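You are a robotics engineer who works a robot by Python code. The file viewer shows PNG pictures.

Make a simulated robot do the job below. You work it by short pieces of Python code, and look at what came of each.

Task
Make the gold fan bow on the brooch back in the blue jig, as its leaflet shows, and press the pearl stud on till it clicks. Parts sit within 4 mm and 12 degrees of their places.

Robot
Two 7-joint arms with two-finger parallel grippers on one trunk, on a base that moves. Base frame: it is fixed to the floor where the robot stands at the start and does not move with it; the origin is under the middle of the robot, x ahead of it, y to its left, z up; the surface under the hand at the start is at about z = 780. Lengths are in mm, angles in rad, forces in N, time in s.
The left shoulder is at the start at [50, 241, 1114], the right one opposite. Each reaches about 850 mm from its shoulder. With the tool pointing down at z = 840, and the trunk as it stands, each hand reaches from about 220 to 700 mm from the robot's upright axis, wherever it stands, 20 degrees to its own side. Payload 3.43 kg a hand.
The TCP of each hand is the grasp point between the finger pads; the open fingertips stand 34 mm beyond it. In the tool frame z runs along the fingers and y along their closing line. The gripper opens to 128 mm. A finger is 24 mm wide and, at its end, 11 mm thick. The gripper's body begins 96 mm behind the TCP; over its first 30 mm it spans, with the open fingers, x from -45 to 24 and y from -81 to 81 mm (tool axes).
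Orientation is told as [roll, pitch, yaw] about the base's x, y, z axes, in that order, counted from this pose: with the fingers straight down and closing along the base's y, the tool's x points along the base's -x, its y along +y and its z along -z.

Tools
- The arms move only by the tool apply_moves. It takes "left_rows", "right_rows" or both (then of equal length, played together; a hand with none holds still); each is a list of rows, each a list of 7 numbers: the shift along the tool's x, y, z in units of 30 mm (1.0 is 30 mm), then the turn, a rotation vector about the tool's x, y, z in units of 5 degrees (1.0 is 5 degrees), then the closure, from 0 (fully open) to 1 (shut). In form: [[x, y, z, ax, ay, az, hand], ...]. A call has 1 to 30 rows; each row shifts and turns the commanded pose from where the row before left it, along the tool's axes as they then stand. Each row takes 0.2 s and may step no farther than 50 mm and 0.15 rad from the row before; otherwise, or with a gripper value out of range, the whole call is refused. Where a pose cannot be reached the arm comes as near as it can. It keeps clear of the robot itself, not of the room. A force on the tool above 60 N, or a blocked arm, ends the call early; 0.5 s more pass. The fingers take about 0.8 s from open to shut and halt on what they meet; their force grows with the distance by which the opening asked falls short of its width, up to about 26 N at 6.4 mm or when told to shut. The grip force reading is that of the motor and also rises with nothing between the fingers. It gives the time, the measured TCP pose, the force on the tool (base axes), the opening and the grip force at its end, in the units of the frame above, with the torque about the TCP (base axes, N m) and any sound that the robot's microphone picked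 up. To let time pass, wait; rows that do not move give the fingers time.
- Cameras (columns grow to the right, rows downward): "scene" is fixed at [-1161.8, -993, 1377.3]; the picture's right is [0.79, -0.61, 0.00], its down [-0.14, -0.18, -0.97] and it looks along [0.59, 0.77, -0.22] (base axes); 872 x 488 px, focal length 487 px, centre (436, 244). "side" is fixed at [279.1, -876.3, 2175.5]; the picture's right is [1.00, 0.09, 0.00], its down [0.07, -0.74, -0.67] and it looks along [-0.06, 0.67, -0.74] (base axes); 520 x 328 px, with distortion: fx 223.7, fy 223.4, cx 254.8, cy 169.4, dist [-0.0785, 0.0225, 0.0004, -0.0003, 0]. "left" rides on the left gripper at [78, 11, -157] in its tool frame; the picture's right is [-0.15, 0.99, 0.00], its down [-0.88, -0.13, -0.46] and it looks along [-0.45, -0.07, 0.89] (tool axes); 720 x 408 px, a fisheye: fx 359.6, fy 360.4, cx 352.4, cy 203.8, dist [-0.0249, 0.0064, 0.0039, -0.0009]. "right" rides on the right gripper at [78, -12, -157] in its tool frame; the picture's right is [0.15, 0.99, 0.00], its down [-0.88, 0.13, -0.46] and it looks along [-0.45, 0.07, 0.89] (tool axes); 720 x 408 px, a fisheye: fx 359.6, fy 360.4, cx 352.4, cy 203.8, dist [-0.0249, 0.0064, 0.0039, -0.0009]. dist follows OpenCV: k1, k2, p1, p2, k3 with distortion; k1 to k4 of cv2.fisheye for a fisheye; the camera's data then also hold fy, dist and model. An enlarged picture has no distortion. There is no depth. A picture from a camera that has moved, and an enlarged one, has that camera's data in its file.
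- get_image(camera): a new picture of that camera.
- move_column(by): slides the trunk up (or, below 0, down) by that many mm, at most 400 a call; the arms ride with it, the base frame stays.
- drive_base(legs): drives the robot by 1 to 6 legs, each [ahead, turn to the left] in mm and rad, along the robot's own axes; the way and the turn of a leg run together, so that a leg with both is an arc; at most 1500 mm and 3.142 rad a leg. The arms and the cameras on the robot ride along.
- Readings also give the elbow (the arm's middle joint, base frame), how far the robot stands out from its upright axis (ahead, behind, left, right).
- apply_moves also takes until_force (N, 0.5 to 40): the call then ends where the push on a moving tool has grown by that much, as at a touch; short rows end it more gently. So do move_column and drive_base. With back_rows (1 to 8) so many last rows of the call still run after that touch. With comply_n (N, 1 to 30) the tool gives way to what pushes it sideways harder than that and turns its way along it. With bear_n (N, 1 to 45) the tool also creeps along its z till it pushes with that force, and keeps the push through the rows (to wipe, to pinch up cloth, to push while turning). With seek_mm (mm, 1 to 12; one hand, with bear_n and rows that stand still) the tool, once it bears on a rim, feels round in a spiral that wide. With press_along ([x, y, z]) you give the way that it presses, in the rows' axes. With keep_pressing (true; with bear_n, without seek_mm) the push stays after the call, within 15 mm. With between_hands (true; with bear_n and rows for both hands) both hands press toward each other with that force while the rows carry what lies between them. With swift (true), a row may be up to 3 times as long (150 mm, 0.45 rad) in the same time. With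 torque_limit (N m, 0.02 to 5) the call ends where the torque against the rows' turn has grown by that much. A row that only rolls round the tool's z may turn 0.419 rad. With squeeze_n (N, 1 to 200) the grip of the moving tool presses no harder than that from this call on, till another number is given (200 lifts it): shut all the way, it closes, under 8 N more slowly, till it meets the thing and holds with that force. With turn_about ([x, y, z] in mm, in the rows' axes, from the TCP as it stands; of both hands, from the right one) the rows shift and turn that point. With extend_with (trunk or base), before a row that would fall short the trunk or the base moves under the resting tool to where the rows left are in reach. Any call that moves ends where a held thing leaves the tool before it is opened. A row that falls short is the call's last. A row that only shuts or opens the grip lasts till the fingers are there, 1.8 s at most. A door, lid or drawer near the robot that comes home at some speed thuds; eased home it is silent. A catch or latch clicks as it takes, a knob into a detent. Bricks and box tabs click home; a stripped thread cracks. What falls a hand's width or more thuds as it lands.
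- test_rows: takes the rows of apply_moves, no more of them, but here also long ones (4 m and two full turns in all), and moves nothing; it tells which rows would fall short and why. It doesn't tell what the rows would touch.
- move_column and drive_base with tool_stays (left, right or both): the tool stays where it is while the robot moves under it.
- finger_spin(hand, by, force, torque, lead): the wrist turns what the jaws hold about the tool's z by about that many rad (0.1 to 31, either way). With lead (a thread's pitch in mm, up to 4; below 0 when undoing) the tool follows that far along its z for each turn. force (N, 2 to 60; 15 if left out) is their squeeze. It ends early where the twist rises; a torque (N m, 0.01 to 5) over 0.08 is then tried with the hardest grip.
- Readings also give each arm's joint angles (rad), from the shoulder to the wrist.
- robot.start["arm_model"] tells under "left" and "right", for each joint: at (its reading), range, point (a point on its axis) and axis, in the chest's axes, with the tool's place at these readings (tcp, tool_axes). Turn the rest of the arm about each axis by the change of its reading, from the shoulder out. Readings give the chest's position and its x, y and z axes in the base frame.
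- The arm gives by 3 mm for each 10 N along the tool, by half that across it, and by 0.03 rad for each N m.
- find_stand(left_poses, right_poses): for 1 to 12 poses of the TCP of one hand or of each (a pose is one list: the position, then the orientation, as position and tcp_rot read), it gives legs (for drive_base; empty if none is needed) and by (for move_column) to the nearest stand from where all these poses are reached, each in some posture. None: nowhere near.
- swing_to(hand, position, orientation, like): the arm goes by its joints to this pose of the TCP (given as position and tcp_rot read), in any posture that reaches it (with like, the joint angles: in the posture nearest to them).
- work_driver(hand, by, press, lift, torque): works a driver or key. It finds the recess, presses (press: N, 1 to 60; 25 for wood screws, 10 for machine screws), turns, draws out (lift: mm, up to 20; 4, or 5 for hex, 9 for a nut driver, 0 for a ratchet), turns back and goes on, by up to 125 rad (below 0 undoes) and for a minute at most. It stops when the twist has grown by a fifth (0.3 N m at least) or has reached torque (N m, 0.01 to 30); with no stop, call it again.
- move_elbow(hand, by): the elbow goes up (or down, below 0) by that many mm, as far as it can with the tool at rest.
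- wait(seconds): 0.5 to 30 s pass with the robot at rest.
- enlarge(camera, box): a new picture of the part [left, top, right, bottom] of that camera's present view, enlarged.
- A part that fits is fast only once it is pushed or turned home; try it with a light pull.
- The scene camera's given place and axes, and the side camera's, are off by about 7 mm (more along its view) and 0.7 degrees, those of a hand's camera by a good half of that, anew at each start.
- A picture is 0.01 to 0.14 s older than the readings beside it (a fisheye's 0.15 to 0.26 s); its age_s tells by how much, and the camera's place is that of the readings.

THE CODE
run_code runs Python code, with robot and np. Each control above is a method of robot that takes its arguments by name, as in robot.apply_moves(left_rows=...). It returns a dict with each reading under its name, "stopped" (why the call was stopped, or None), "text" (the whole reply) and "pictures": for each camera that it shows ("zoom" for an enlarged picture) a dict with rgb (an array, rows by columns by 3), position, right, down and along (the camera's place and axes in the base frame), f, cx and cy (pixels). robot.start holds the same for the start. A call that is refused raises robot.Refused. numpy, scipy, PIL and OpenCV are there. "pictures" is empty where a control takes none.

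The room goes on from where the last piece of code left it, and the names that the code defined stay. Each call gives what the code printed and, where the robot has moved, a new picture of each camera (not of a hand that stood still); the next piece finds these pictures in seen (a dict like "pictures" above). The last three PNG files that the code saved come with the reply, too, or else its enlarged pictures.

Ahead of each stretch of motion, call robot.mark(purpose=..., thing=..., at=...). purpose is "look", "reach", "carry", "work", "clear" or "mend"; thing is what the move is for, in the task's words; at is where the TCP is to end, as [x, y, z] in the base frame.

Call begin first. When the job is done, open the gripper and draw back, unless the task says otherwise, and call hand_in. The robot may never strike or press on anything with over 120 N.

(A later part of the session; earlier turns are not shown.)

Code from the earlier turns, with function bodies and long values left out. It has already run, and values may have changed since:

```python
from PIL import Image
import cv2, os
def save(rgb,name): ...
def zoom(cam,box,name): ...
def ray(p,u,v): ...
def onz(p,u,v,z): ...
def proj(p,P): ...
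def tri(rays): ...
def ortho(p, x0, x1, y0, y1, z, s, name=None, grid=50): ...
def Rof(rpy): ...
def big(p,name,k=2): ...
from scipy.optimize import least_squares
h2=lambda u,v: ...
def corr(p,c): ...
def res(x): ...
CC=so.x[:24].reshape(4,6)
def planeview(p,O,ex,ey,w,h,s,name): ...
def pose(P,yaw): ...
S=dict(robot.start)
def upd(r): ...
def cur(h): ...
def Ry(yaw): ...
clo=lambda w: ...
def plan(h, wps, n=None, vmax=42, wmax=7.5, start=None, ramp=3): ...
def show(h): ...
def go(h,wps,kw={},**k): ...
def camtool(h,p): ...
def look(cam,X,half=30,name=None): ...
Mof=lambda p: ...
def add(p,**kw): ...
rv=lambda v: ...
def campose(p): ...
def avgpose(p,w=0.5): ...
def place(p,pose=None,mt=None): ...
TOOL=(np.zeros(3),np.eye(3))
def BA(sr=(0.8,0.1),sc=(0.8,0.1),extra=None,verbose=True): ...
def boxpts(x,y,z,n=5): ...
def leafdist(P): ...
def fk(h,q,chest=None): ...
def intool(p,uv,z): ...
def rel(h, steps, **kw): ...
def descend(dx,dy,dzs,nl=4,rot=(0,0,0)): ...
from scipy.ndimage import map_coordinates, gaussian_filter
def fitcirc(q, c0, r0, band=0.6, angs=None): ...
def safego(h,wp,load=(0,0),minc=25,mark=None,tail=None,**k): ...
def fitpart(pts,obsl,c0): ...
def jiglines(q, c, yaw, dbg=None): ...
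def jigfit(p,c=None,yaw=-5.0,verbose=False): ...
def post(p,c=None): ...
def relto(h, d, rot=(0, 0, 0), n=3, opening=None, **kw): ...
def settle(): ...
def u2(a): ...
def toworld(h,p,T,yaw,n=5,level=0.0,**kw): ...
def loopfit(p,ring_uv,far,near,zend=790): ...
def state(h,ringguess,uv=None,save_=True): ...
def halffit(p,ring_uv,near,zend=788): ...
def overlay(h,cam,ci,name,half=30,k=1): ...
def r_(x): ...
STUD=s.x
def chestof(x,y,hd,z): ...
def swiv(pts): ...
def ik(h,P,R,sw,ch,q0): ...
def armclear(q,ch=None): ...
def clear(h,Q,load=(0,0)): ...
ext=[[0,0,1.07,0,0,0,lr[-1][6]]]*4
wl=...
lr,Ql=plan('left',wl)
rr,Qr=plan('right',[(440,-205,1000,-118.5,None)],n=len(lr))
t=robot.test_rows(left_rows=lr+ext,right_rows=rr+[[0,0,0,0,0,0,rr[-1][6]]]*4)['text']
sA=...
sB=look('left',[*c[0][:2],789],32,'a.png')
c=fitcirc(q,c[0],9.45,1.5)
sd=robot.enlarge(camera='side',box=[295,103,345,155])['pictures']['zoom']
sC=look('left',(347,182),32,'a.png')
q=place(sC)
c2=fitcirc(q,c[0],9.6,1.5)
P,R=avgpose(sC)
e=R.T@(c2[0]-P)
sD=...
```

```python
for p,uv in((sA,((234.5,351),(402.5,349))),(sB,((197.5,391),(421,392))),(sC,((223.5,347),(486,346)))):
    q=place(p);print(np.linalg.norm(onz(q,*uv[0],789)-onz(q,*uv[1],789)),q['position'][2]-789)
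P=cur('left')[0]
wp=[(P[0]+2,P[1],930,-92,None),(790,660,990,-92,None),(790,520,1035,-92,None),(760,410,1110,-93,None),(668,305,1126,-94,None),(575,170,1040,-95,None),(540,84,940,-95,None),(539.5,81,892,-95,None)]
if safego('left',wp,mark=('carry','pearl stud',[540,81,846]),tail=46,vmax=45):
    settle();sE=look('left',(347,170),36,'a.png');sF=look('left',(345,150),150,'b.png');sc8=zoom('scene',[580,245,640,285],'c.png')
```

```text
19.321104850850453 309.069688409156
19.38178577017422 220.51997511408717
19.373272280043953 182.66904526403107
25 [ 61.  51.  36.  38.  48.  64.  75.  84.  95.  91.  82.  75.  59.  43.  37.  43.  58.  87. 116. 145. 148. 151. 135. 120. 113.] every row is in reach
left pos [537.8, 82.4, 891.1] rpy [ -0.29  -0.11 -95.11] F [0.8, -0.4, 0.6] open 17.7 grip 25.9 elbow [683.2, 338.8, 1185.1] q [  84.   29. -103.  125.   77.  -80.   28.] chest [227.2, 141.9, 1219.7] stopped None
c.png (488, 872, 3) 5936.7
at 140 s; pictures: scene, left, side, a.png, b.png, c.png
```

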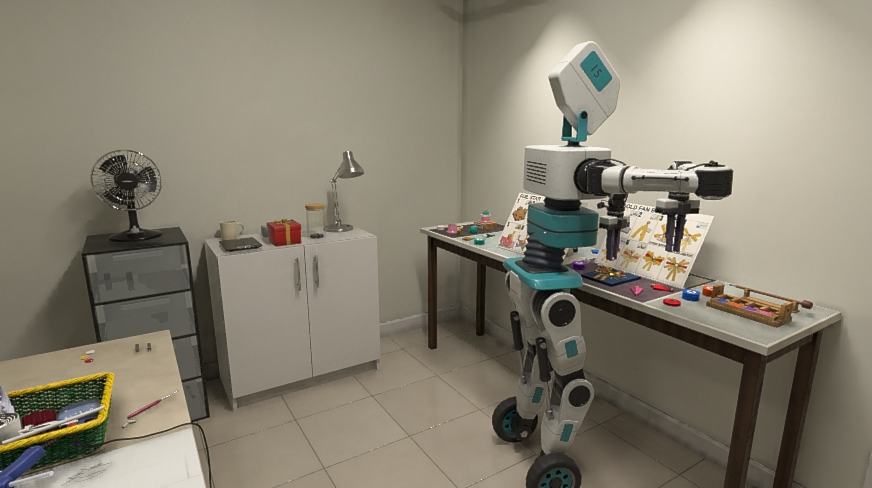

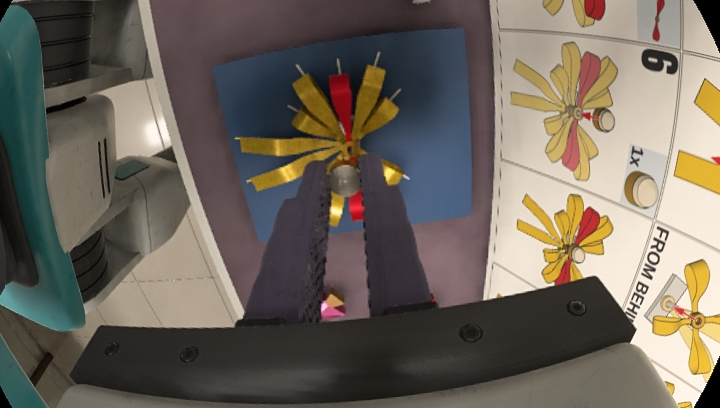

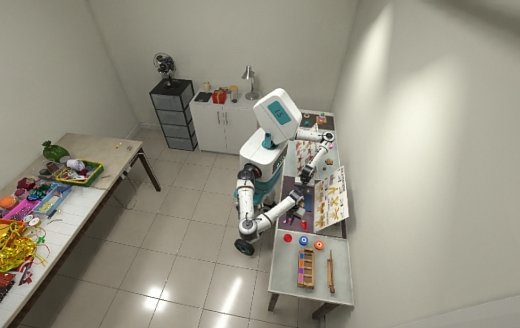

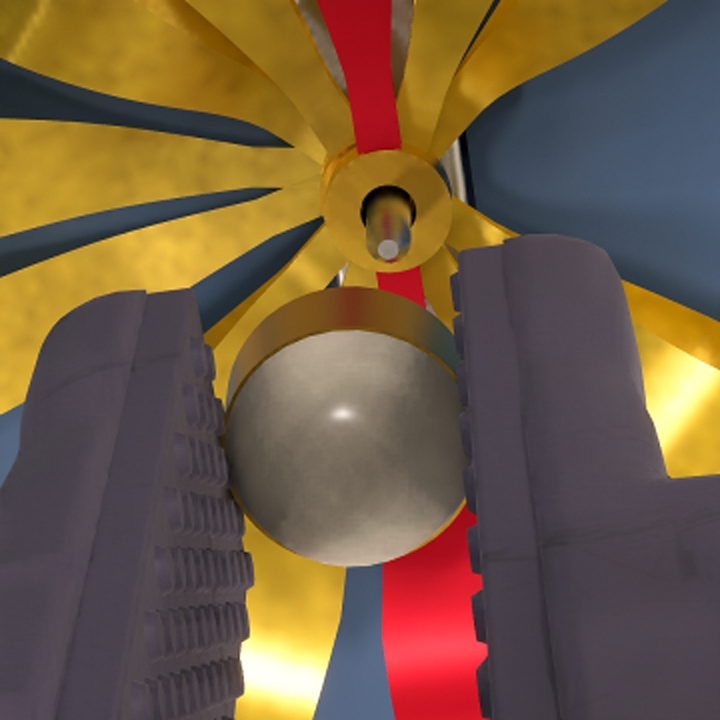

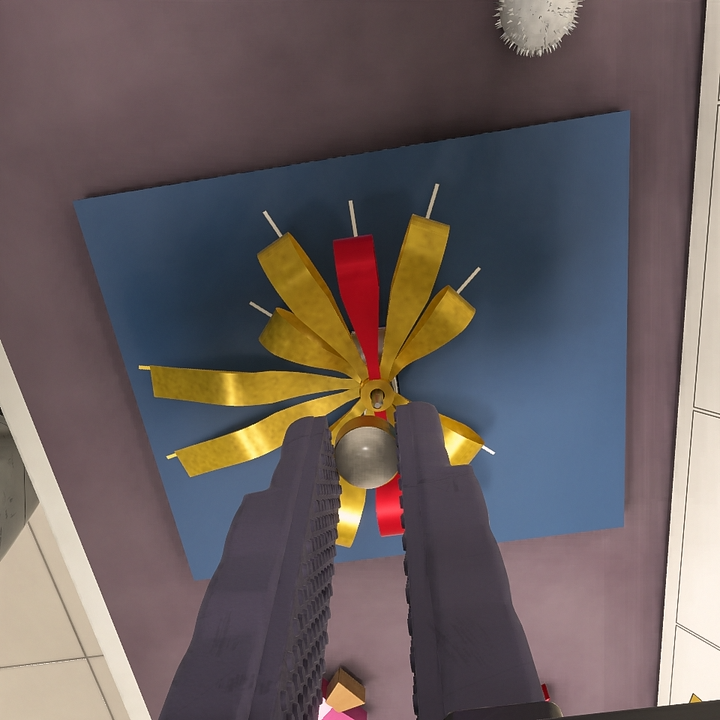

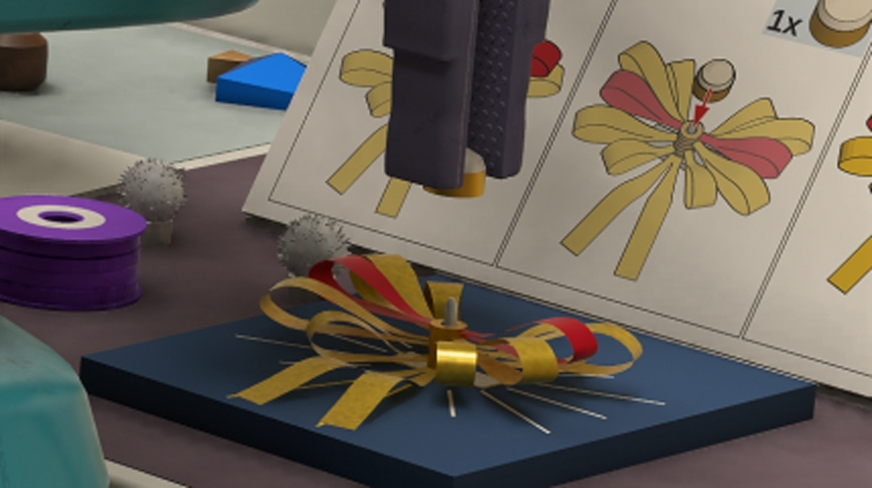

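```python
def jigends(p,E,z=794.5):
    q=place(p);Pw=np.array([onz(q,*uv,z)[:2] for uv,_,_ in E])
    def r(x): return np.ravel([x[:2]+x[3]*rr*u2(a+x[2])[:2] for _,a,rr in E]-Pw)
    s=least_squares(r,[540,81,-5,1]);o=q['position'];c=o+(np.r_[s.x[:2],z]-o)/s.x[3];print('jig',c,s.x[2:],np.abs(s.fun).max());return c
cj=jigends(sF,[((264,211),114.4,69),((351.5,200.5),90,62.1),((437,184),65.6,69),((479.5,267.5),41.1,53),((250,302.5),138.9,53),((139,367.5),168,87),((167,458),192,87),((494.5,454),-41.1,53)])
q=place(sE);tipw=onz(q,388,249,cj[2]+24.5);print('tip',tipw,'red ring',fitcirc(q,onz(q,389,211,cj[2]+14.5),5.9,0.6))
P,R=avgpose(sE);print('tip in tool',R.T@(tipw-P),P)
scz=corr(zoom('scene',[600,250,625,278],'c.png'),CC[2]);u0=proj(scz,tipw)[0];print(u0)
Image.fromarray(scz['rgb'][110:350,340:520]).resize((720,960),Image.BICUBIC).save('c.png')
```

```text
jig [541.39  82.25 795.04] [-5.09  1.  ] 0.24321475123849723
tip [540.89  82.06 819.54] red ring (array([540.88,  82.15, 809.54]), np.float64(11.692), 0.023)
tip in tool [-0.26  3.07 72.04] [538.25  82.73 891.59]
c.png (488, 872, 3) 7785.8
[424.06 323.84]
at 140 s; pictures: c.png
```

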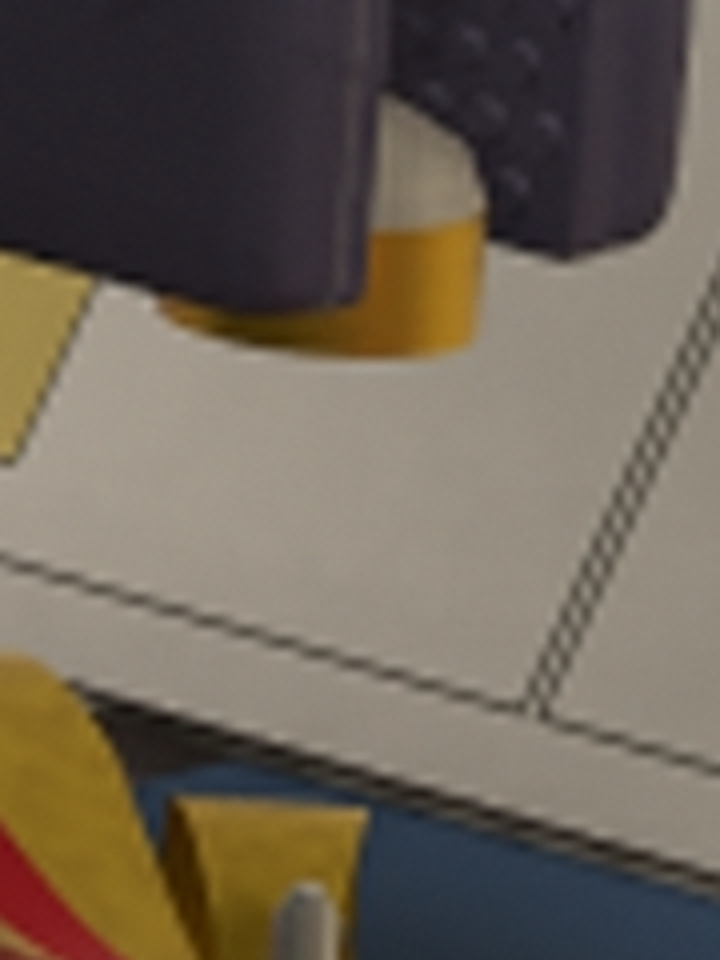

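```python
cr=lambda u,v:(340+(u+.5)/4-.5,110+(v+.5)/4-.5)
OFF=np.array(cr(311,886))-u0
def scfix(p): p=dict(p);p['cx']+=OFF[0];p['cy']+=OFF[1];return p
def arcpts(q,c,r,angs,band):
    im=gaussian_filter(q['rgb'].astype(float),(0.6,0.6,0));out=[];uc=proj(q,c)[0]
    for a in np.radians(angs):
        p0,p1=proj(q,[c+r*np.array([np.cos(a+d),np.sin(a+d),0]) for d in(0,0.01)]);t=(p1-p0)/np.linalg.norm(p1-p0);n=np.array([-t[1],t[0]])
        ss=np.linspace(-band,band,81);uv=p0+np.outer(ss,n);v=np.array([map_coordinates(im[...,k],[uv[:,1],uv[:,0]],order=3) for k in range(3)])
        out.append(uv[np.linalg.norm(np.gradient(v,axis=1),axis=0).argmax()])
    return np.array(out)
def cdist(q,c,r,pts):
    A=np.linspace(0,2*np.pi,3000);uv=proj(q,c+r*np.c_[np.cos(A),np.sin(A),0*A]).astype(np.float32)
    return np.array([cv2.pointPolygonTest(uv,(float(u),float(v)),True) for u,v in pts])
qD=place(sD,TOOL);bD=arcpts(qD,np.array([-0.1,0.07,38.1]),9.68,np.arange(-60,50,8),8)
qC=place(sC,TOOL);bC=arcpts(qC,np.array([0,0.35,38.1]),9.68,np.arange(-72,80,8),8)
s=least_squares(lambda x:cdist(qC,np.array([x[0],x[1],38.1]),x[2],bC),[0,0.35,9.68],diff_step=1e-2,x_scale=1,jac='3-point');print(s.x,s.fun.std())
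def studfit(pose,sc,sp):
    P,R=pose
    def r(x):
        c=x[:3]-10;rad=9.68*(c[2]+153.5)/191.6
        return np.r_[cdist(qD,c,rad,bD)/13/0.05,cdist(sc,P+R@c,rad,sp)/3.75/0.15]
    s=least_squares(r,np.array([0,0,38.])+10,diff_step=1e-3,jac='3-point');print('res',s.fun[-len(sp):]);return s.x-10
sp=[cr(*u) for u in((161,305),(180,324),(230,343),(290,355),(350,360),(410,359),(455,352),(476,336))]
sb=studfit((P,R),scfix(scz),sp);print('stud bottom in tool',sb,'tip-stud world',tipw-(P+R@sb),'tool',R.T@(tipw-P)-sb)
```

```text
[-0.27  0.3   9.68] 0.14856148521702253
res [-17.78  -6.84   5.64  11.72  11.93   6.94  -1.68 -11.81]
stud bottom in tool [-0.33  0.08 38.03] tip-stud world [  2.8   -0.26 -34.03] tool [ 0.07  2.99 34.01]
at 140 s; pictures: none, as the robot has not moved
```

```python
def cdist(q,c,r,pts):
    A=np.linspace(0,2*np.pi,1500);uv=proj(q,c+r*np.c_[np.cos(A),np.sin(A),0*A]);T=np.gradient(uv,axis=0);N=np.c_[-T[:,1],T[:,0]];N/=np.linalg.norm(N,axis=1)[:,None]
    N*=np.sign(((uv-uv.mean(0))*N).sum(1))[:,None];o=[]
    for p in np.array(pts):
        i=np.linalg.norm(uv-p,axis=1).argmin();o.append((p-uv[i])@N[i])
    return np.array(o)
def studfit(pose,sc,sp):
    P,R=pose
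    def r(c):
        rad=9.68*(c[2]+153.5)/191.6
        return np.r_[cdist(qD,c,rad,bD)/13/0.05,cdist(sc,P+R@c,rad,sp)/3.75/0.15]
    s=least_squares(r,np.array([0.5,0,36.]));print('res',s.fun[-len(sp):],s.fun[:-len(sp)].std());return s.x
def drawsc(sc,cb,rad,name):
    im=cv2.resize(sc['rgb'][110:380,340:520],None,fx=4,fy=4,interpolation=cv2.INTER_CUBIC);A=np.linspace(0,2*np.pi,100)
    f=lambda X:((proj(sc,X)-[340,110]+.5)*4-.5).round().astype(np.int32)
    for dz in(0,9):cv2.polylines(im,[f(cb+[0,0,dz]+rad*np.c_[np.cos(A),np.sin(A),0*A])],True,(0,255,0),1)
    cv2.polylines(im,[f(np.array([tipw-[0,0,10],tipw+[0,0,50]]))],False,(0,255,255),1);cv2.circle(im,tuple(f(cb)[0].tolist()),3,(255,0,0));cv2.circle(im,tuple(f(tipw)[0].tolist()),3,(255,0,0));save(im,name)
sb=studfit((P,R),scfix(scz),sp);print('stud bottom in tool',sb,'tip-stud world',tipw-(P+R@sb),'tool',R.T@(tipw-P)-sb)
drawsc(scfix(scz),P+R@sb,9.6,'a.png')
print({k:v for k,v in scz.items() if k!='rgb'})
```

```text
res [-2.15 -1.39 -0.36  0.26  0.36  0.44  0.68 -0.97] 0.21149718414636018
stud bottom in tool [ 0.89  0.33 35.01] tip-stud world [  2.43  -1.45 -37.04] tool [-1.14  2.75 37.03]
{'position': array([-1153.44,  -988.05,  1379.09]), 'right': array([ 0.8, -0.6, -0. ]), 'down': array([-0.14, -0.19, -0.97]), 'along': array([ 0.59,  0.78, -0.24]), 'f': 7785.8, 'cx': -2388.0, 'cy': -76.0, 'age_s': 0.089}
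at 140 s; pictures: a.png
```

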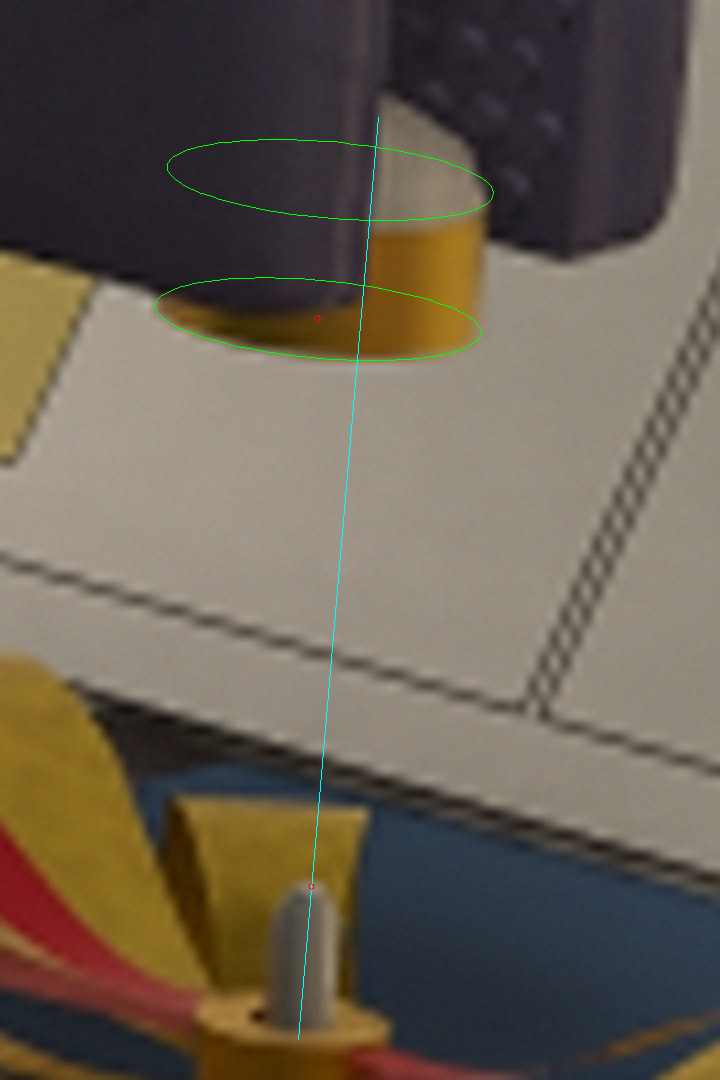

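```python
TIPOFF=tipw-cj
def studstate():
    sG=look('left',(345,150),150,'b.png');q=place(sG);P,R=avgpose(sG)
    # register the flat jig against the picture from the hover
    ref=ortho(place(sF),cj[0]-100,cj[0]+95,cj[1]-60,cj[1]+85,cj[2],4,None,0)
    pts=[cj+r*u2(a-5.09) for a,r in((114.4,69),(90,62.1),(65.6,69),(41.1,53),(138.9,53),(168,87),(192,87))];got=[]
    for X in pts:
        t=ortho(place(sF),X[0]-3,X[0]+3,X[1]-3,X[1]+3,cj[2],12,None,0);w=ortho(q,X[0]-7,X[0]+7,X[1]-7,X[1]+7,cj[2],12,None,0)
        m=cv2.matchTemplate(w,t,cv2.TM_CCOEFF_NORMED);_,sc_,_,(j,i)=cv2.minMaxLoc(m);got.append((X[0]-(i-48)/12,X[1]-(j-48)/12,sc_))
    got=np.array(got);ok=got[:,2]>0.8;D=(np.array(pts)-cj)[ok]
    s=least_squares(lambda x:np.ravel(x[:2]+x[3]*(D@rv([0,0,x[2]]).T)[:,:2]-got[ok,:2]),[cj[0],cj[1],0,1],loss='soft_l1',f_scale=0.1)
    o=q['position'];c=o+(np.r_[s.x[:2],cj[2]]-o)/s.x[3];e=R.T@(c+TIPOFF-P)-sb
    print('scores',got[:,2],'res',np.abs(s.fun).max(),'jig',c,'tip - stud bottom (tool)',e)
    sc=scfix(corr(robot.enlarge(camera='scene',box=[600,250,625,278])['pictures']['zoom'],CC[2]));drawsc(sc,tipw-R@e,9.5,'a.png');return e,sG,sc
relto('left',(-1.1,2.6,33.8),(0.0,0,0),n=6);settle();e,sG,sc=studstate()
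```

```text
left pos [541.1, 80.9, 857.9] rpy [ -0.23  -0.06 -95.17] F [0.4, -0.1, -0.4] open 17.7 grip 26.1 elbow [684.6, 336.0, 1168.2] q [  81.   28. -107.  122.   72.  -76.   27.] chest [227.2, 142.0, 1219.6] stopped None
scores [0.99 0.99 0.99 1.   0.99 0.99 0.99] res 0.04089109873098096 jig [541.64  81.63 795.99] tip - stud bottom (tool) [-0.74  0.38  2.53]
at 142 s; pictures: scene, left, side, b.png, a.png
```

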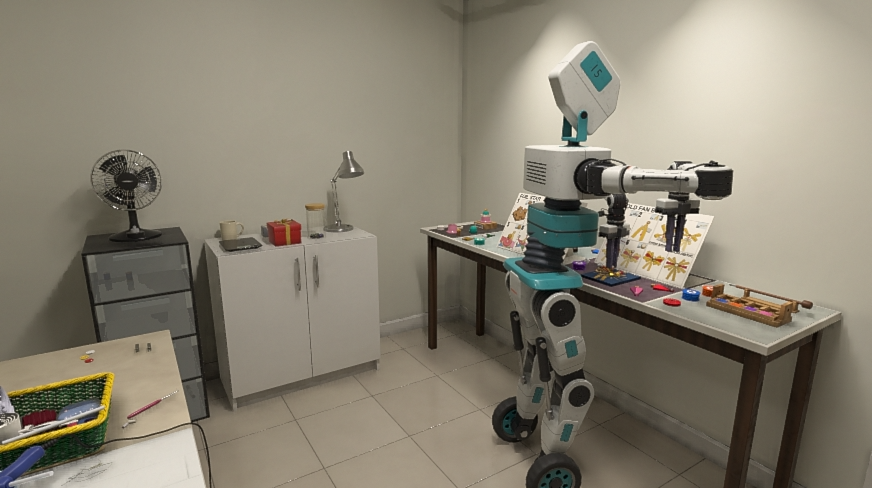

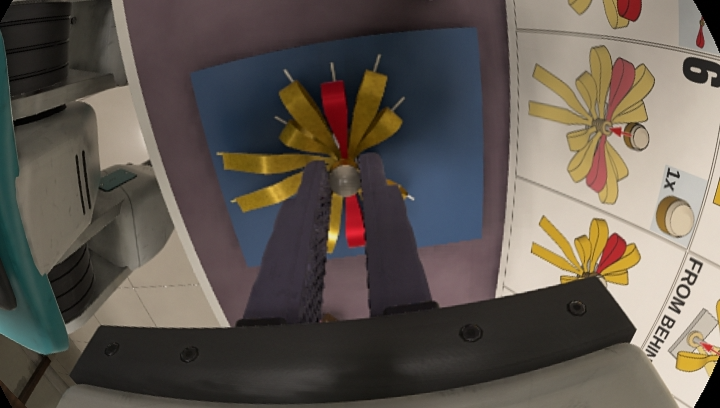

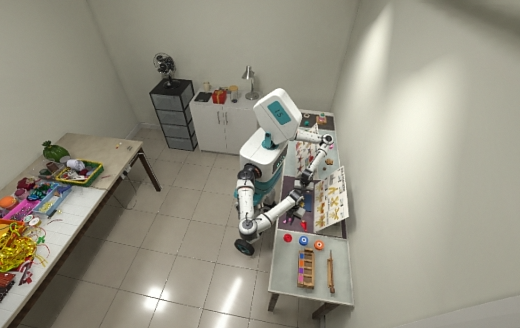

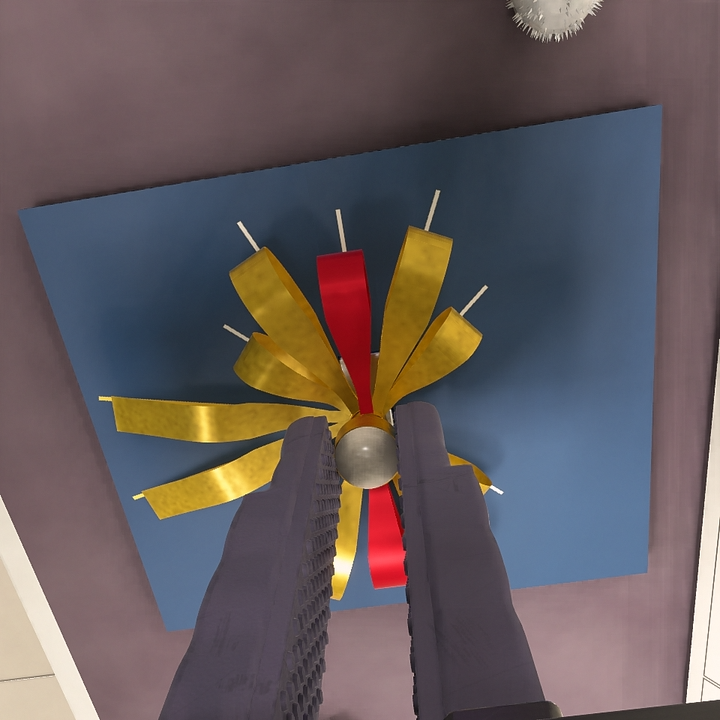

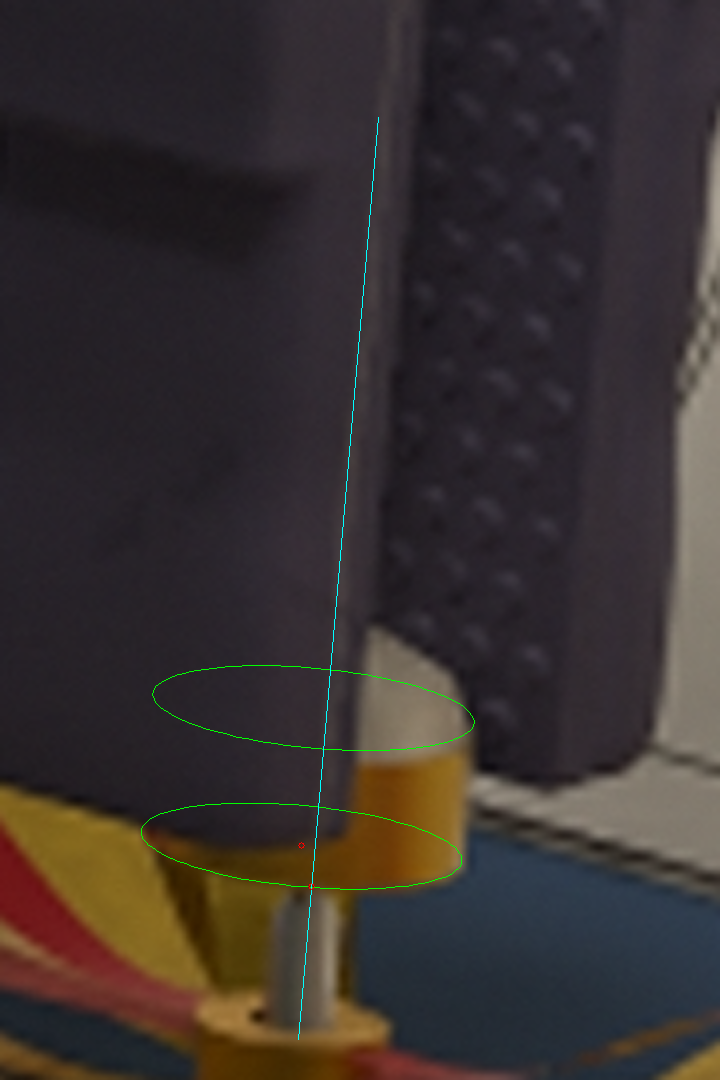

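```python
robot.mark(purpose='work',thing='pearl stud',at=[541,81,846])
r=rel('left',[(-0.45,0.3,1),(0,0,1),(0,0,1),(0,0,1),(0,0,1),(0,0,1),(0,0,1),(0,0,1),(0,0,1),(0,0,1),(0,0,1)],until_force=4);print(r['text'][-400:]);settle();show('left');e,sG,sc=studstate()
```

```text
left pos [541.3, 79.6, 849.3] rpy [ -0.34   0.06 -95.17] F [-0.2, 1.9, 2.2] open 17.7 grip 25.9 elbow [681.2, 331.3, 1163.2] q [  80.   27. -108.  120.   71.  -76.   27.] chest [227.0, 142.1, 1219.6] stopped None
.283, -1.508, 1.58, -0.284]
right_elbow: [211.4, -405.6, 1234.3]
left joints allow a turn about the tool's z of: [3.491, -2.967]
trunk travel left (down, up): [-391.0, 10.0]
robot x, y, heading: [224.5, 141.6, -0.441]
stands out: [405.0, 280.0, 430.0, 559.0]
chest position: [227.0, 142.1, 1219.6]
chest axes: [[0.9053, -0.4248, 0.0002], [0.4248, 0.9053, 0.0], [-0.0002, 0.0001, 1.0]]
stops so far: 1
left pos [541.3, 79.7, 849.2] rpy [ -0.23  -0.06 -95.17] F [0.1, 1.3, 1.7] open 17.7 grip 26.2 elbow [681.2, 331.3, 1163.2] q [  80.   27. -108.  121.   71.  -76.   27.] chest [227.1, 142.1, 1219.6] stopped None
scores [0.99 0.99 0.99 0.99 0.99 0.99 0.99] res 0.04520050998507941 jig [541.8   81.49 795.36] tip - stud bottom (tool) [ 0.45 -0.33 -6.94]
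at 145 s; pictures: scene, left, side, b.png, a.png
```

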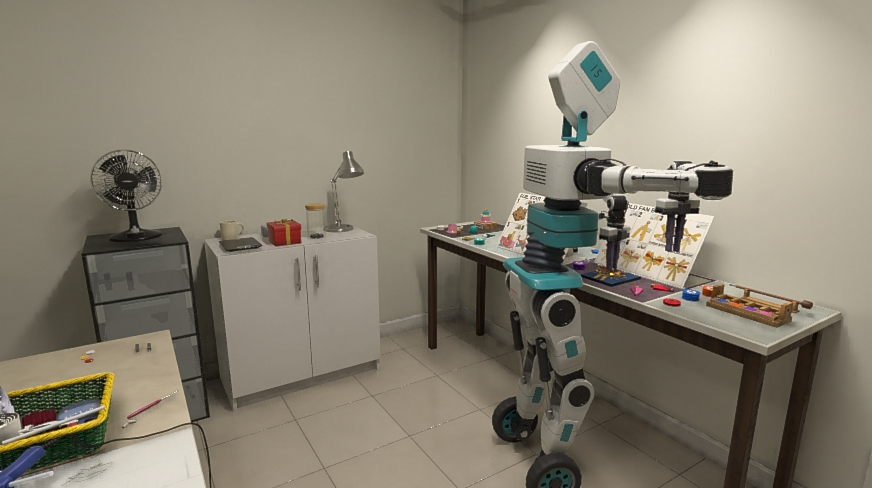

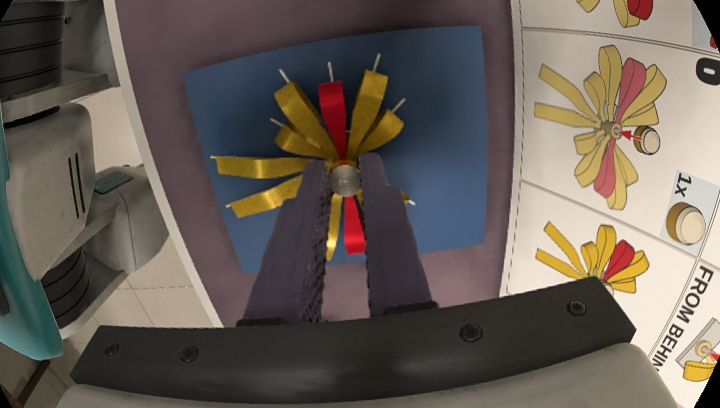

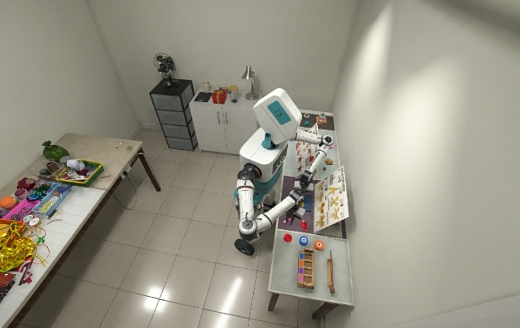

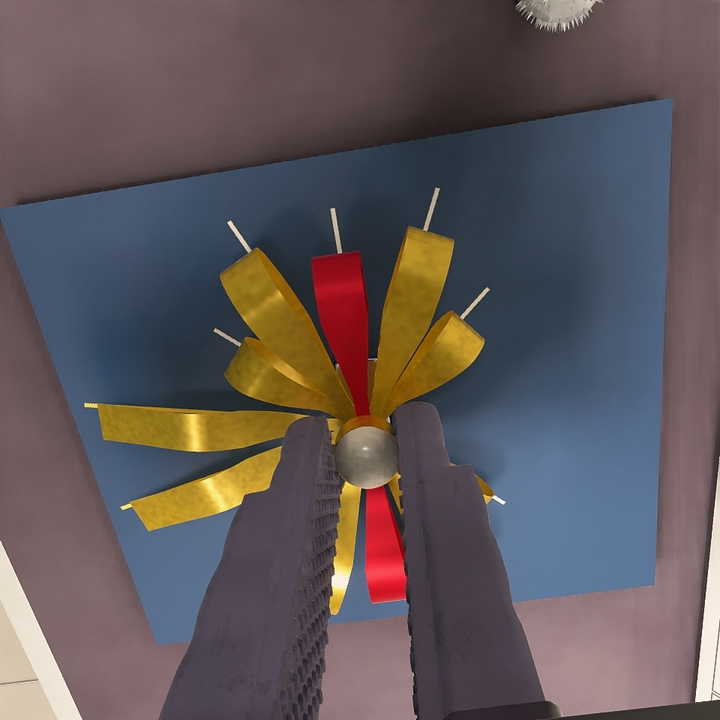

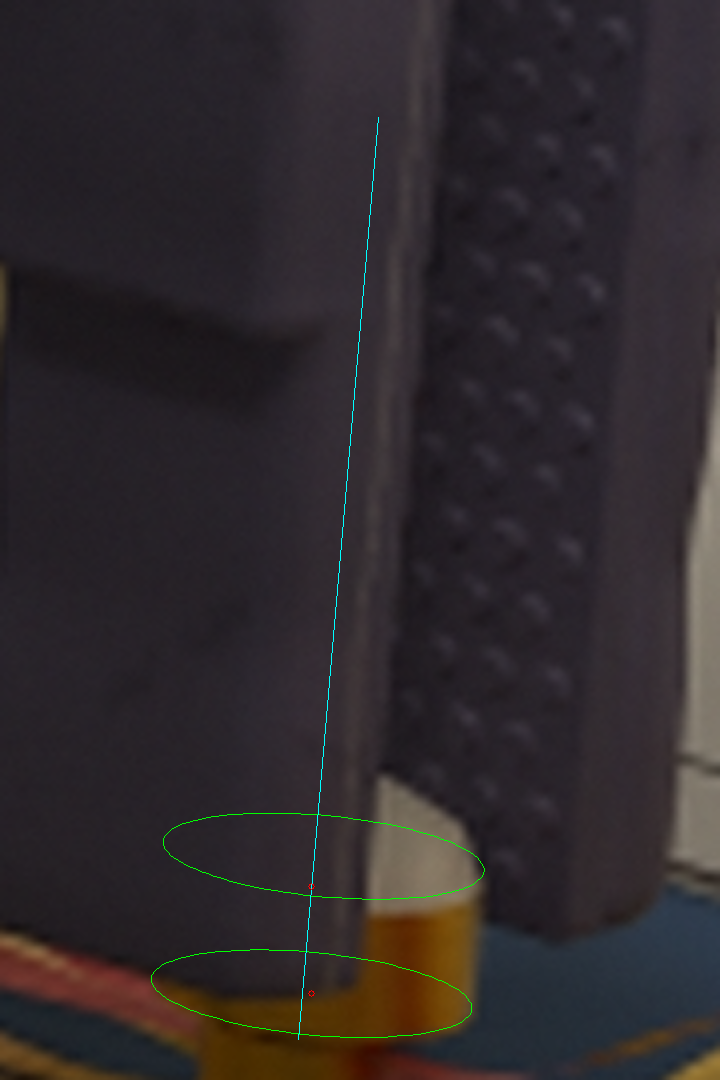

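```python
r=rel('left',[(0.5,-0.2,0.8)]+[(0,0,0.8)]*10,until_force=20);print(r['text']);settle();show('left');print(S['text'][-200:]);e,sG,sc=studstate()
```

```text
left pos [540.2, 79.8, 843.7] rpy [ -0.06  -0.11 -95.23] F [1.3, 2.2, 16.8] open 17.9 grip 25.6 elbow [680.5, 333.8, 1161.0] q [  80.   27. -108.  120.   70.  -76.   27.] chest [226.5, 141.7, 1218.0] stopped None
t: 147.4
left_position: [540.2, 79.8, 843.7]
left_tcp_rot: [-0.001, -0.002, -1.662]
left_ft_force: [1.3, 2.2, 16.8]
left_torque: [0.06, -0.01, 0.02]
left_opening: 17.9
left_grip_force: 25.6
left_joint angles: [1.389, 0.475, -1.885, 2.103, 1.22, -1.319, 0.476]
left_elbow: [680.5, 333.8, 1161.0]
right_position: [438.1, -205.3, 1000.6]
right_tcp_rot: [0.0, 0.001, -2.071]
right_ft_force: [-0.4, 0.0, -0.5]
right_torque: [0.01, -0.01, 0.0]
right_opening: 17.2
right_grip_force: 0.0
right_joint angles: [1.655, 1.056, -1.599, 2.283, -1.51, 1.58, -0.284]
right_elbow: [211.4, -405.6, 1234.3]
left joints allow a turn about the tool's z of: [3.665, -2.967]
trunk travel left (down, up): [-391.0, 10.0]
robot x, y, heading: [224.5, 141.5, -0.441]
stands out: [405.0, 280.0, 430.0, 559.0]
chest position: [226.5, 141.7, 1218.0]
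chest axes: [[0.9052, -0.4249, 0.0009], [0.4249, 0.9052, 0.0], [-0.0008, 0.0004, 1.0]]
heard: snap
stops so far: 1
left pos [540.2, 79.8, 843.6] rpy [ -0.06  -0.11 -95.23] F [0.2, 1.8, 16.6] open 18.0 grip 25.9 elbow [678.9, 335.3, 1159.1] q [  80.   27. -108.  120.   70.  -76.   27.] chest [226.5, 141.7, 1218.0] stopped None
5, 141.5, -0.441]
stands out: [405.0, 280.0, 430.0, 559.0]
chest position: [226.5, 141.7, 1218.0]
chest axes: [[0.9053, -0.4249, 0.0009], [0.4249, 0.9053, 0.0], [-0.0008, 0.0004, 1.0]]
stops so far: 1
scores [0.99 0.99 0.99 0.99 0.99 0.99 0.99] res 0.032774556447961345 jig [540.87  81.19 794.86] tip - stud bottom (tool) [  0.47  -0.11 -10.43]
at 148 s; pictures: scene, left, side, b.png, a.png
```

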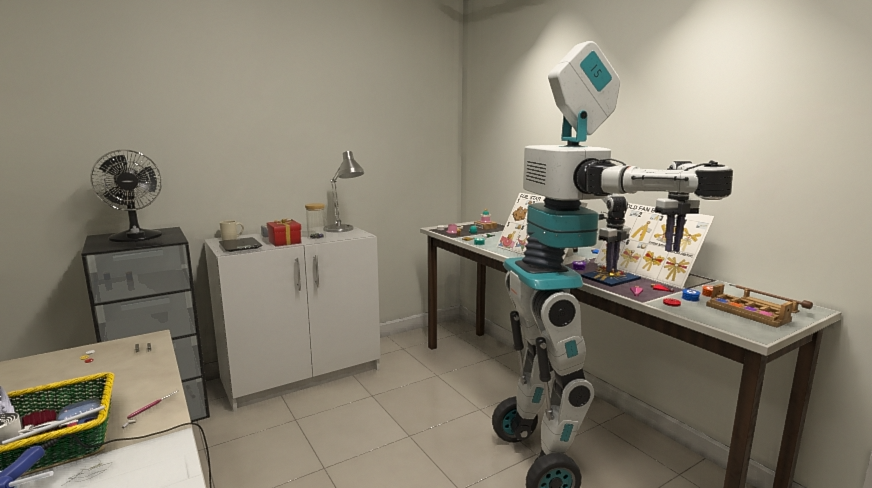

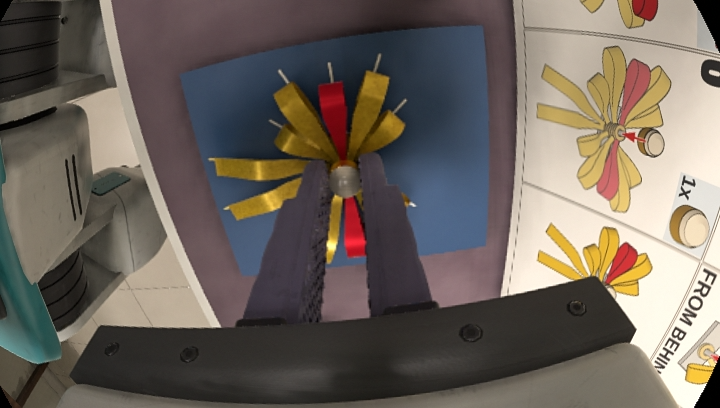

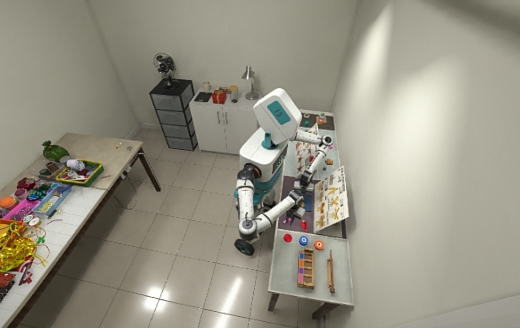

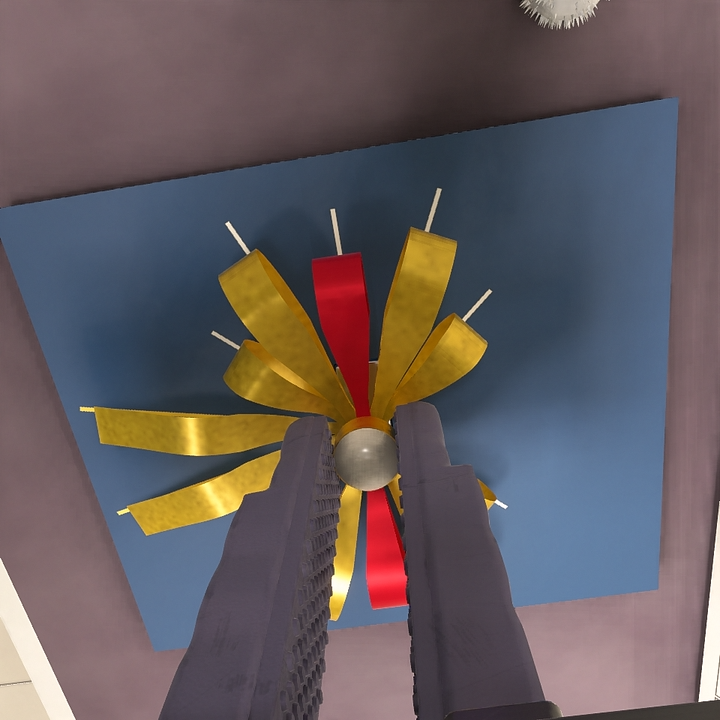

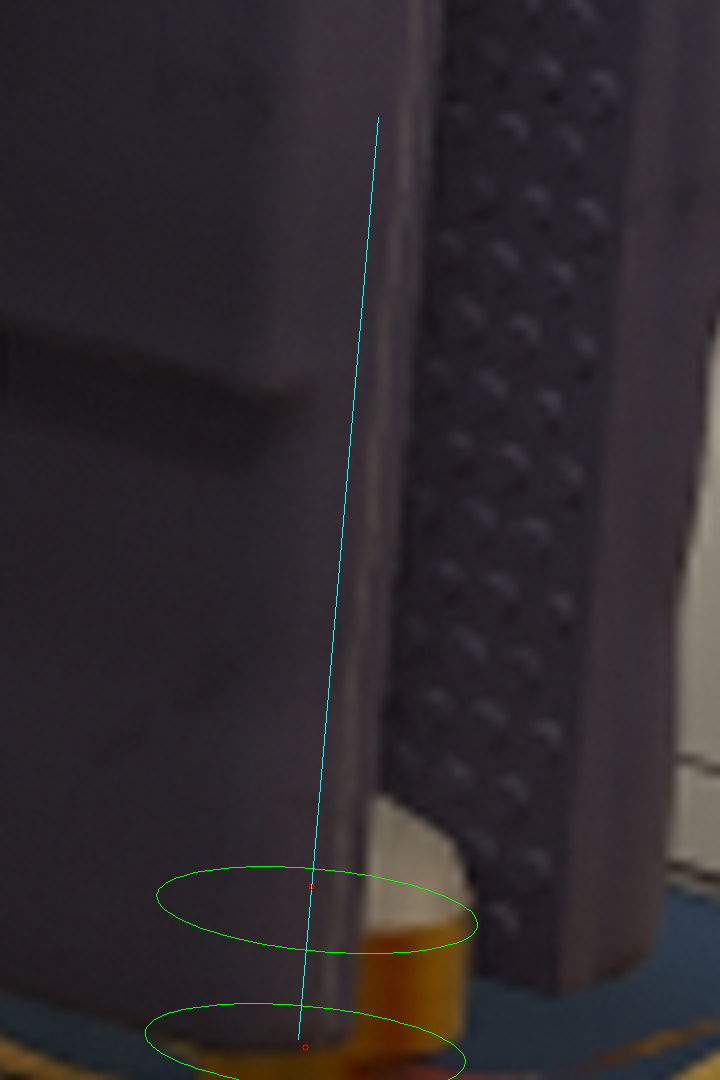

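```python
s0=robot.enlarge(camera='scene',box=[592,258,642,288])['pictures']['zoom']
r=rel('left',[(0,0,-2),(0,0,-2),(0,0,-1.5),(0,0,-1.2)]);print([l for l in r['text'].split('\n') if 'heard' in l]);settle();show('left');e,sG,sc=studstate()
s1_=robot.enlarge(camera='scene',box=[592,258,642,288])['pictures']['zoom']
save(cv2.resize(np.vstack([s0['rgb'][100:380,30:630],s1_['rgb'][100:380,30:630]]),None,fx=2,fy=2,interpolation=cv2.INTER_CUBIC),'a.png')
for nm,(x0,x1,y0,y1) in {'tails':(90,230,290,345),'gold right':(545,600,220,290),'short near':(325,380,245,295),'jig corner':(320,380,400,470)}.items():
    f=lambda p:np.float32(cv2.cvtColor(p['rgb'][y0:y1,x0:x1],cv2.COLOR_RGB2GRAY));print(nm,cv2.phaseCorrelate(f(s0),f(s1_),cv2.createHanningWindow((x1-x0,y1-y0),cv2.CV_32F)))
```

```text
left pos [540.4, 79.7, 843.8] rpy [ -0.29   0.06 -95.17] F [0.5, 0.8, 0.6] open 18.0 grip 26.0 elbow [679.5, 334.4, 1164.6] q [  80.   27. -108.  120.   70.  -76.   27.] chest [228.1, 143.1, 1218.8] stopped None
[]
left pos [540.5, 79.8, 843.8] rpy [ -0.29   0.06 -95.17] F [-0.3, 1.5, 2.6] open 18.0 grip 26.2 elbow [679.9, 334.3, 1160.6] q [  80.   27. -108.  120.   70.  -76.   27.] chest [228.2, 143.0, 1219.0] stopped None
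scores [1.   0.99 0.99 0.99 0.99 0.98 0.99] res 0.033037291806408575 jig [541.85  81.36 795.28] tip - stud bottom (tool) [  0.44  -0.26 -10.28]
tails ((-0.2814103739709424, 0.10380229211961023), 0.9507372213734521)
gold right ((-0.08806655836655963, -0.25064335083457223), 0.9639294659649884)
short near ((0.07368610438636836, -0.2925946034880482), 0.9105498444239298)
jig corner ((-0.07440804267513812, 0.0763605892255157), 1.0459604581197104)
at 149 s; pictures: scene, side, b.png, a.png
```

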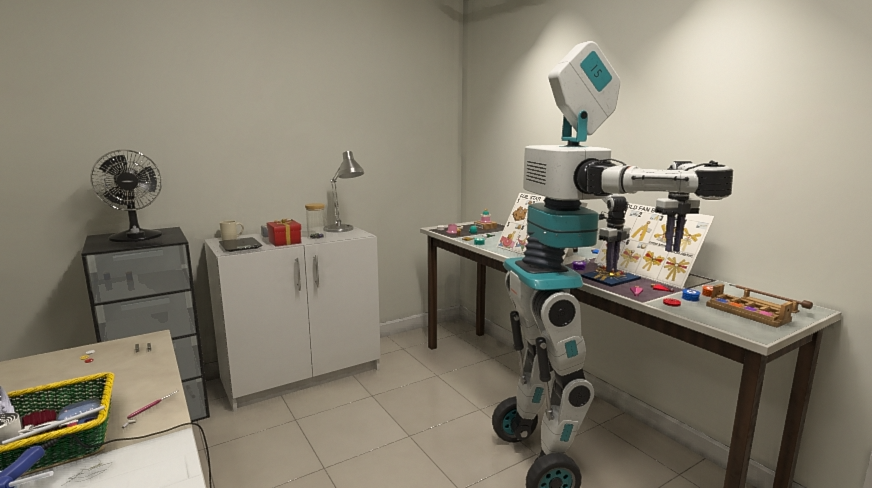

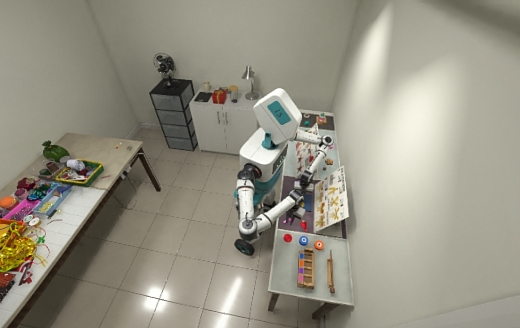

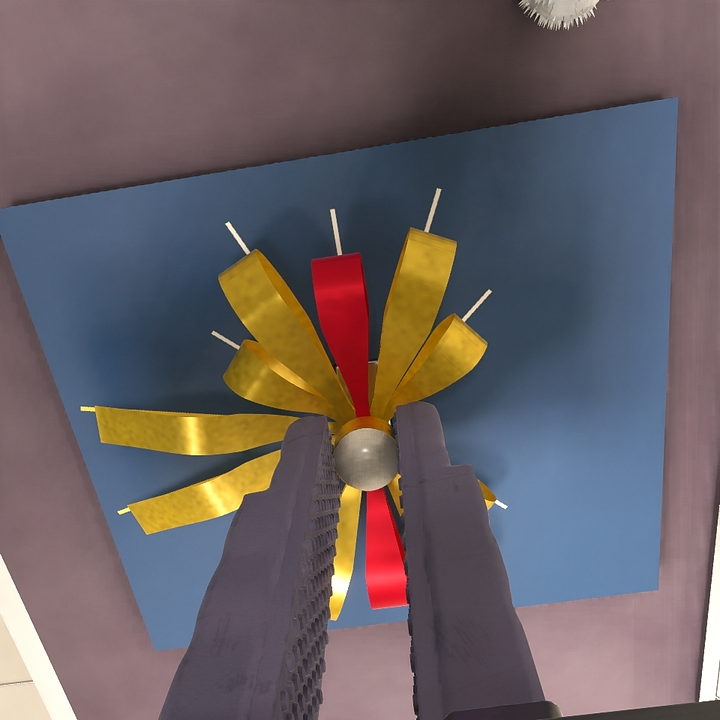

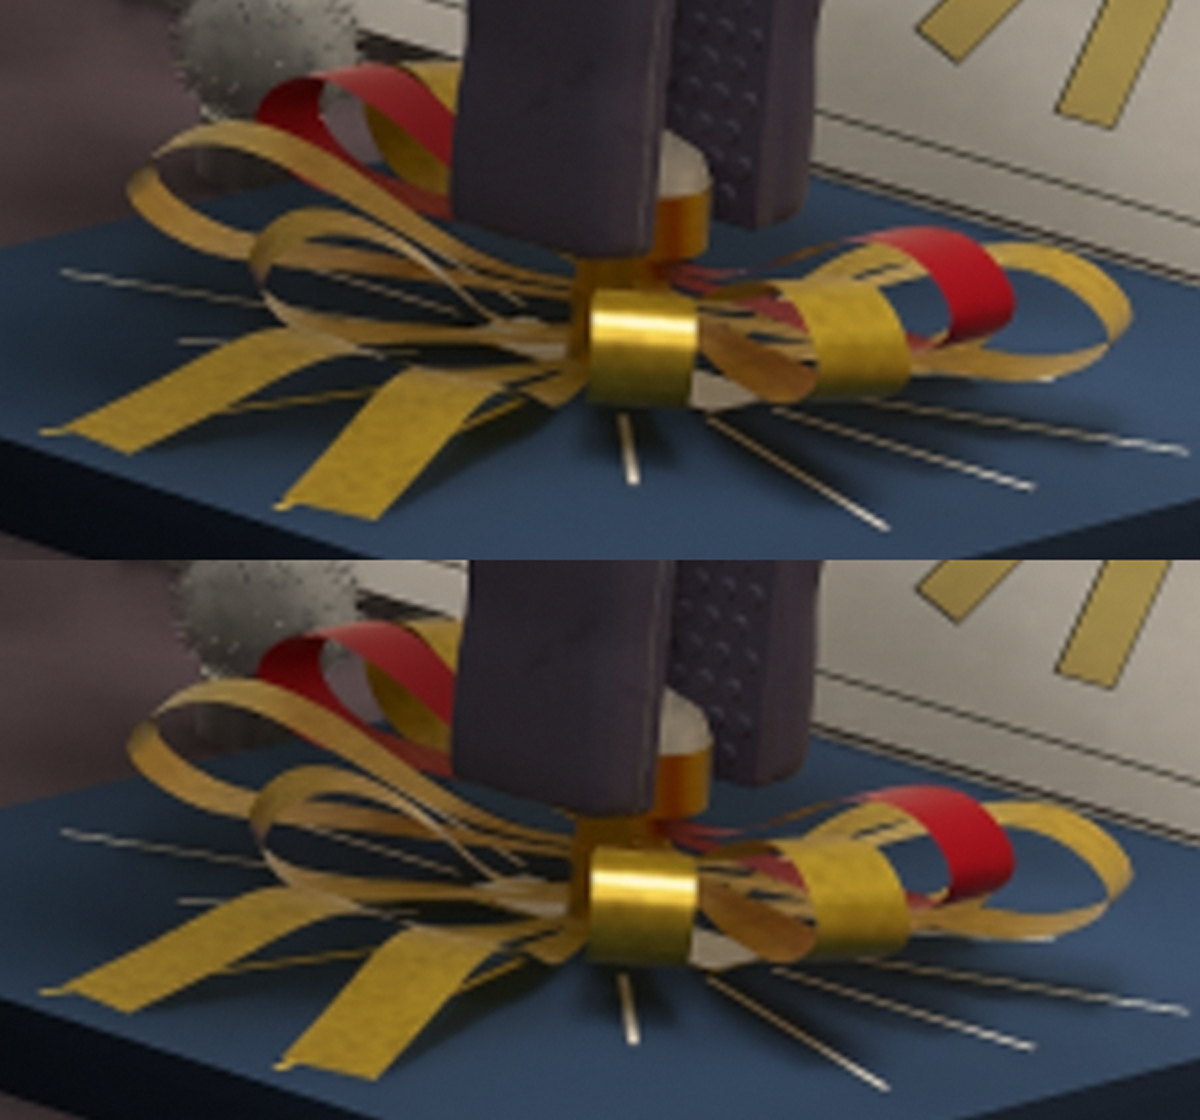

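```python
def lifted():
    s1_=robot.enlarge(camera='scene',box=[592,258,642,288])['pictures']['zoom']
    save(cv2.resize(np.vstack([s0['rgb'][100:380,30:630],s1_['rgb'][100:380,30:630]]),None,fx=2,fy=2,interpolation=cv2.INTER_CUBIC),'a.png')
    for nm,(x0,x1,y0,y1) in {'tails':(90,230,290,345),'gold right':(545,600,220,290),'short near':(325,380,245,295),'jig corner':(320,380,400,470)}.items():
        f=lambda p:np.float32(cv2.cvtColor(p['rgb'][y0:y1,x0:x1],cv2.COLOR_RGB2GRAY));print(nm,np.array(cv2.phaseCorrelate(f(s0),f(s1_),cv2.createHanningWindow((x1-x0,y1-y0),cv2.CV_32F))[0])/3.8)
r=rel('left',[(0.1,0,-1.2),(0,0,-1.2)],until_force=5);print([l for l in r['text'].split('\n') if 'heard' in l]);settle();show('left');e,sG,sc=studstate();lifted()
```

```text
left pos [541.7, 80.4, 847.1] rpy [ -0.29   0.06 -95.17] F [0.3, 0.6, -0.4] open 18.0 grip 25.5 elbow [684.7, 336.0, 1160.6] q [  80.   27. -108.  121.   70.  -76.   27.] chest [228.3, 142.9, 1219.0] stopped None
[]
left pos [541.8, 80.4, 847.2] rpy [ -0.29   0.06 -95.17] F [-0.4, 0.0, -0.9] open 18.0 grip 25.9 elbow [684.7, 336.0, 1160.6] q [  80.   27. -108.  121.   70.  -76.   27.] chest [228.3, 142.9, 1219.0] stopped None
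scores [0.99 0.99 0.99 0.99 0.99 0.98 0.98] res 0.04284422768523655 jig [541.92  82.18 795.18] tip - stud bottom (tool) [ 0.42 -0.35 -8.21]
tails [-0.05 -2.1 ]
gold right [ 0.05 -2.16]
short near [ 0.1  -2.14]
jig corner [-0.13 -0.02]
at 151 s; pictures: scene, side, b.png, a.png
```

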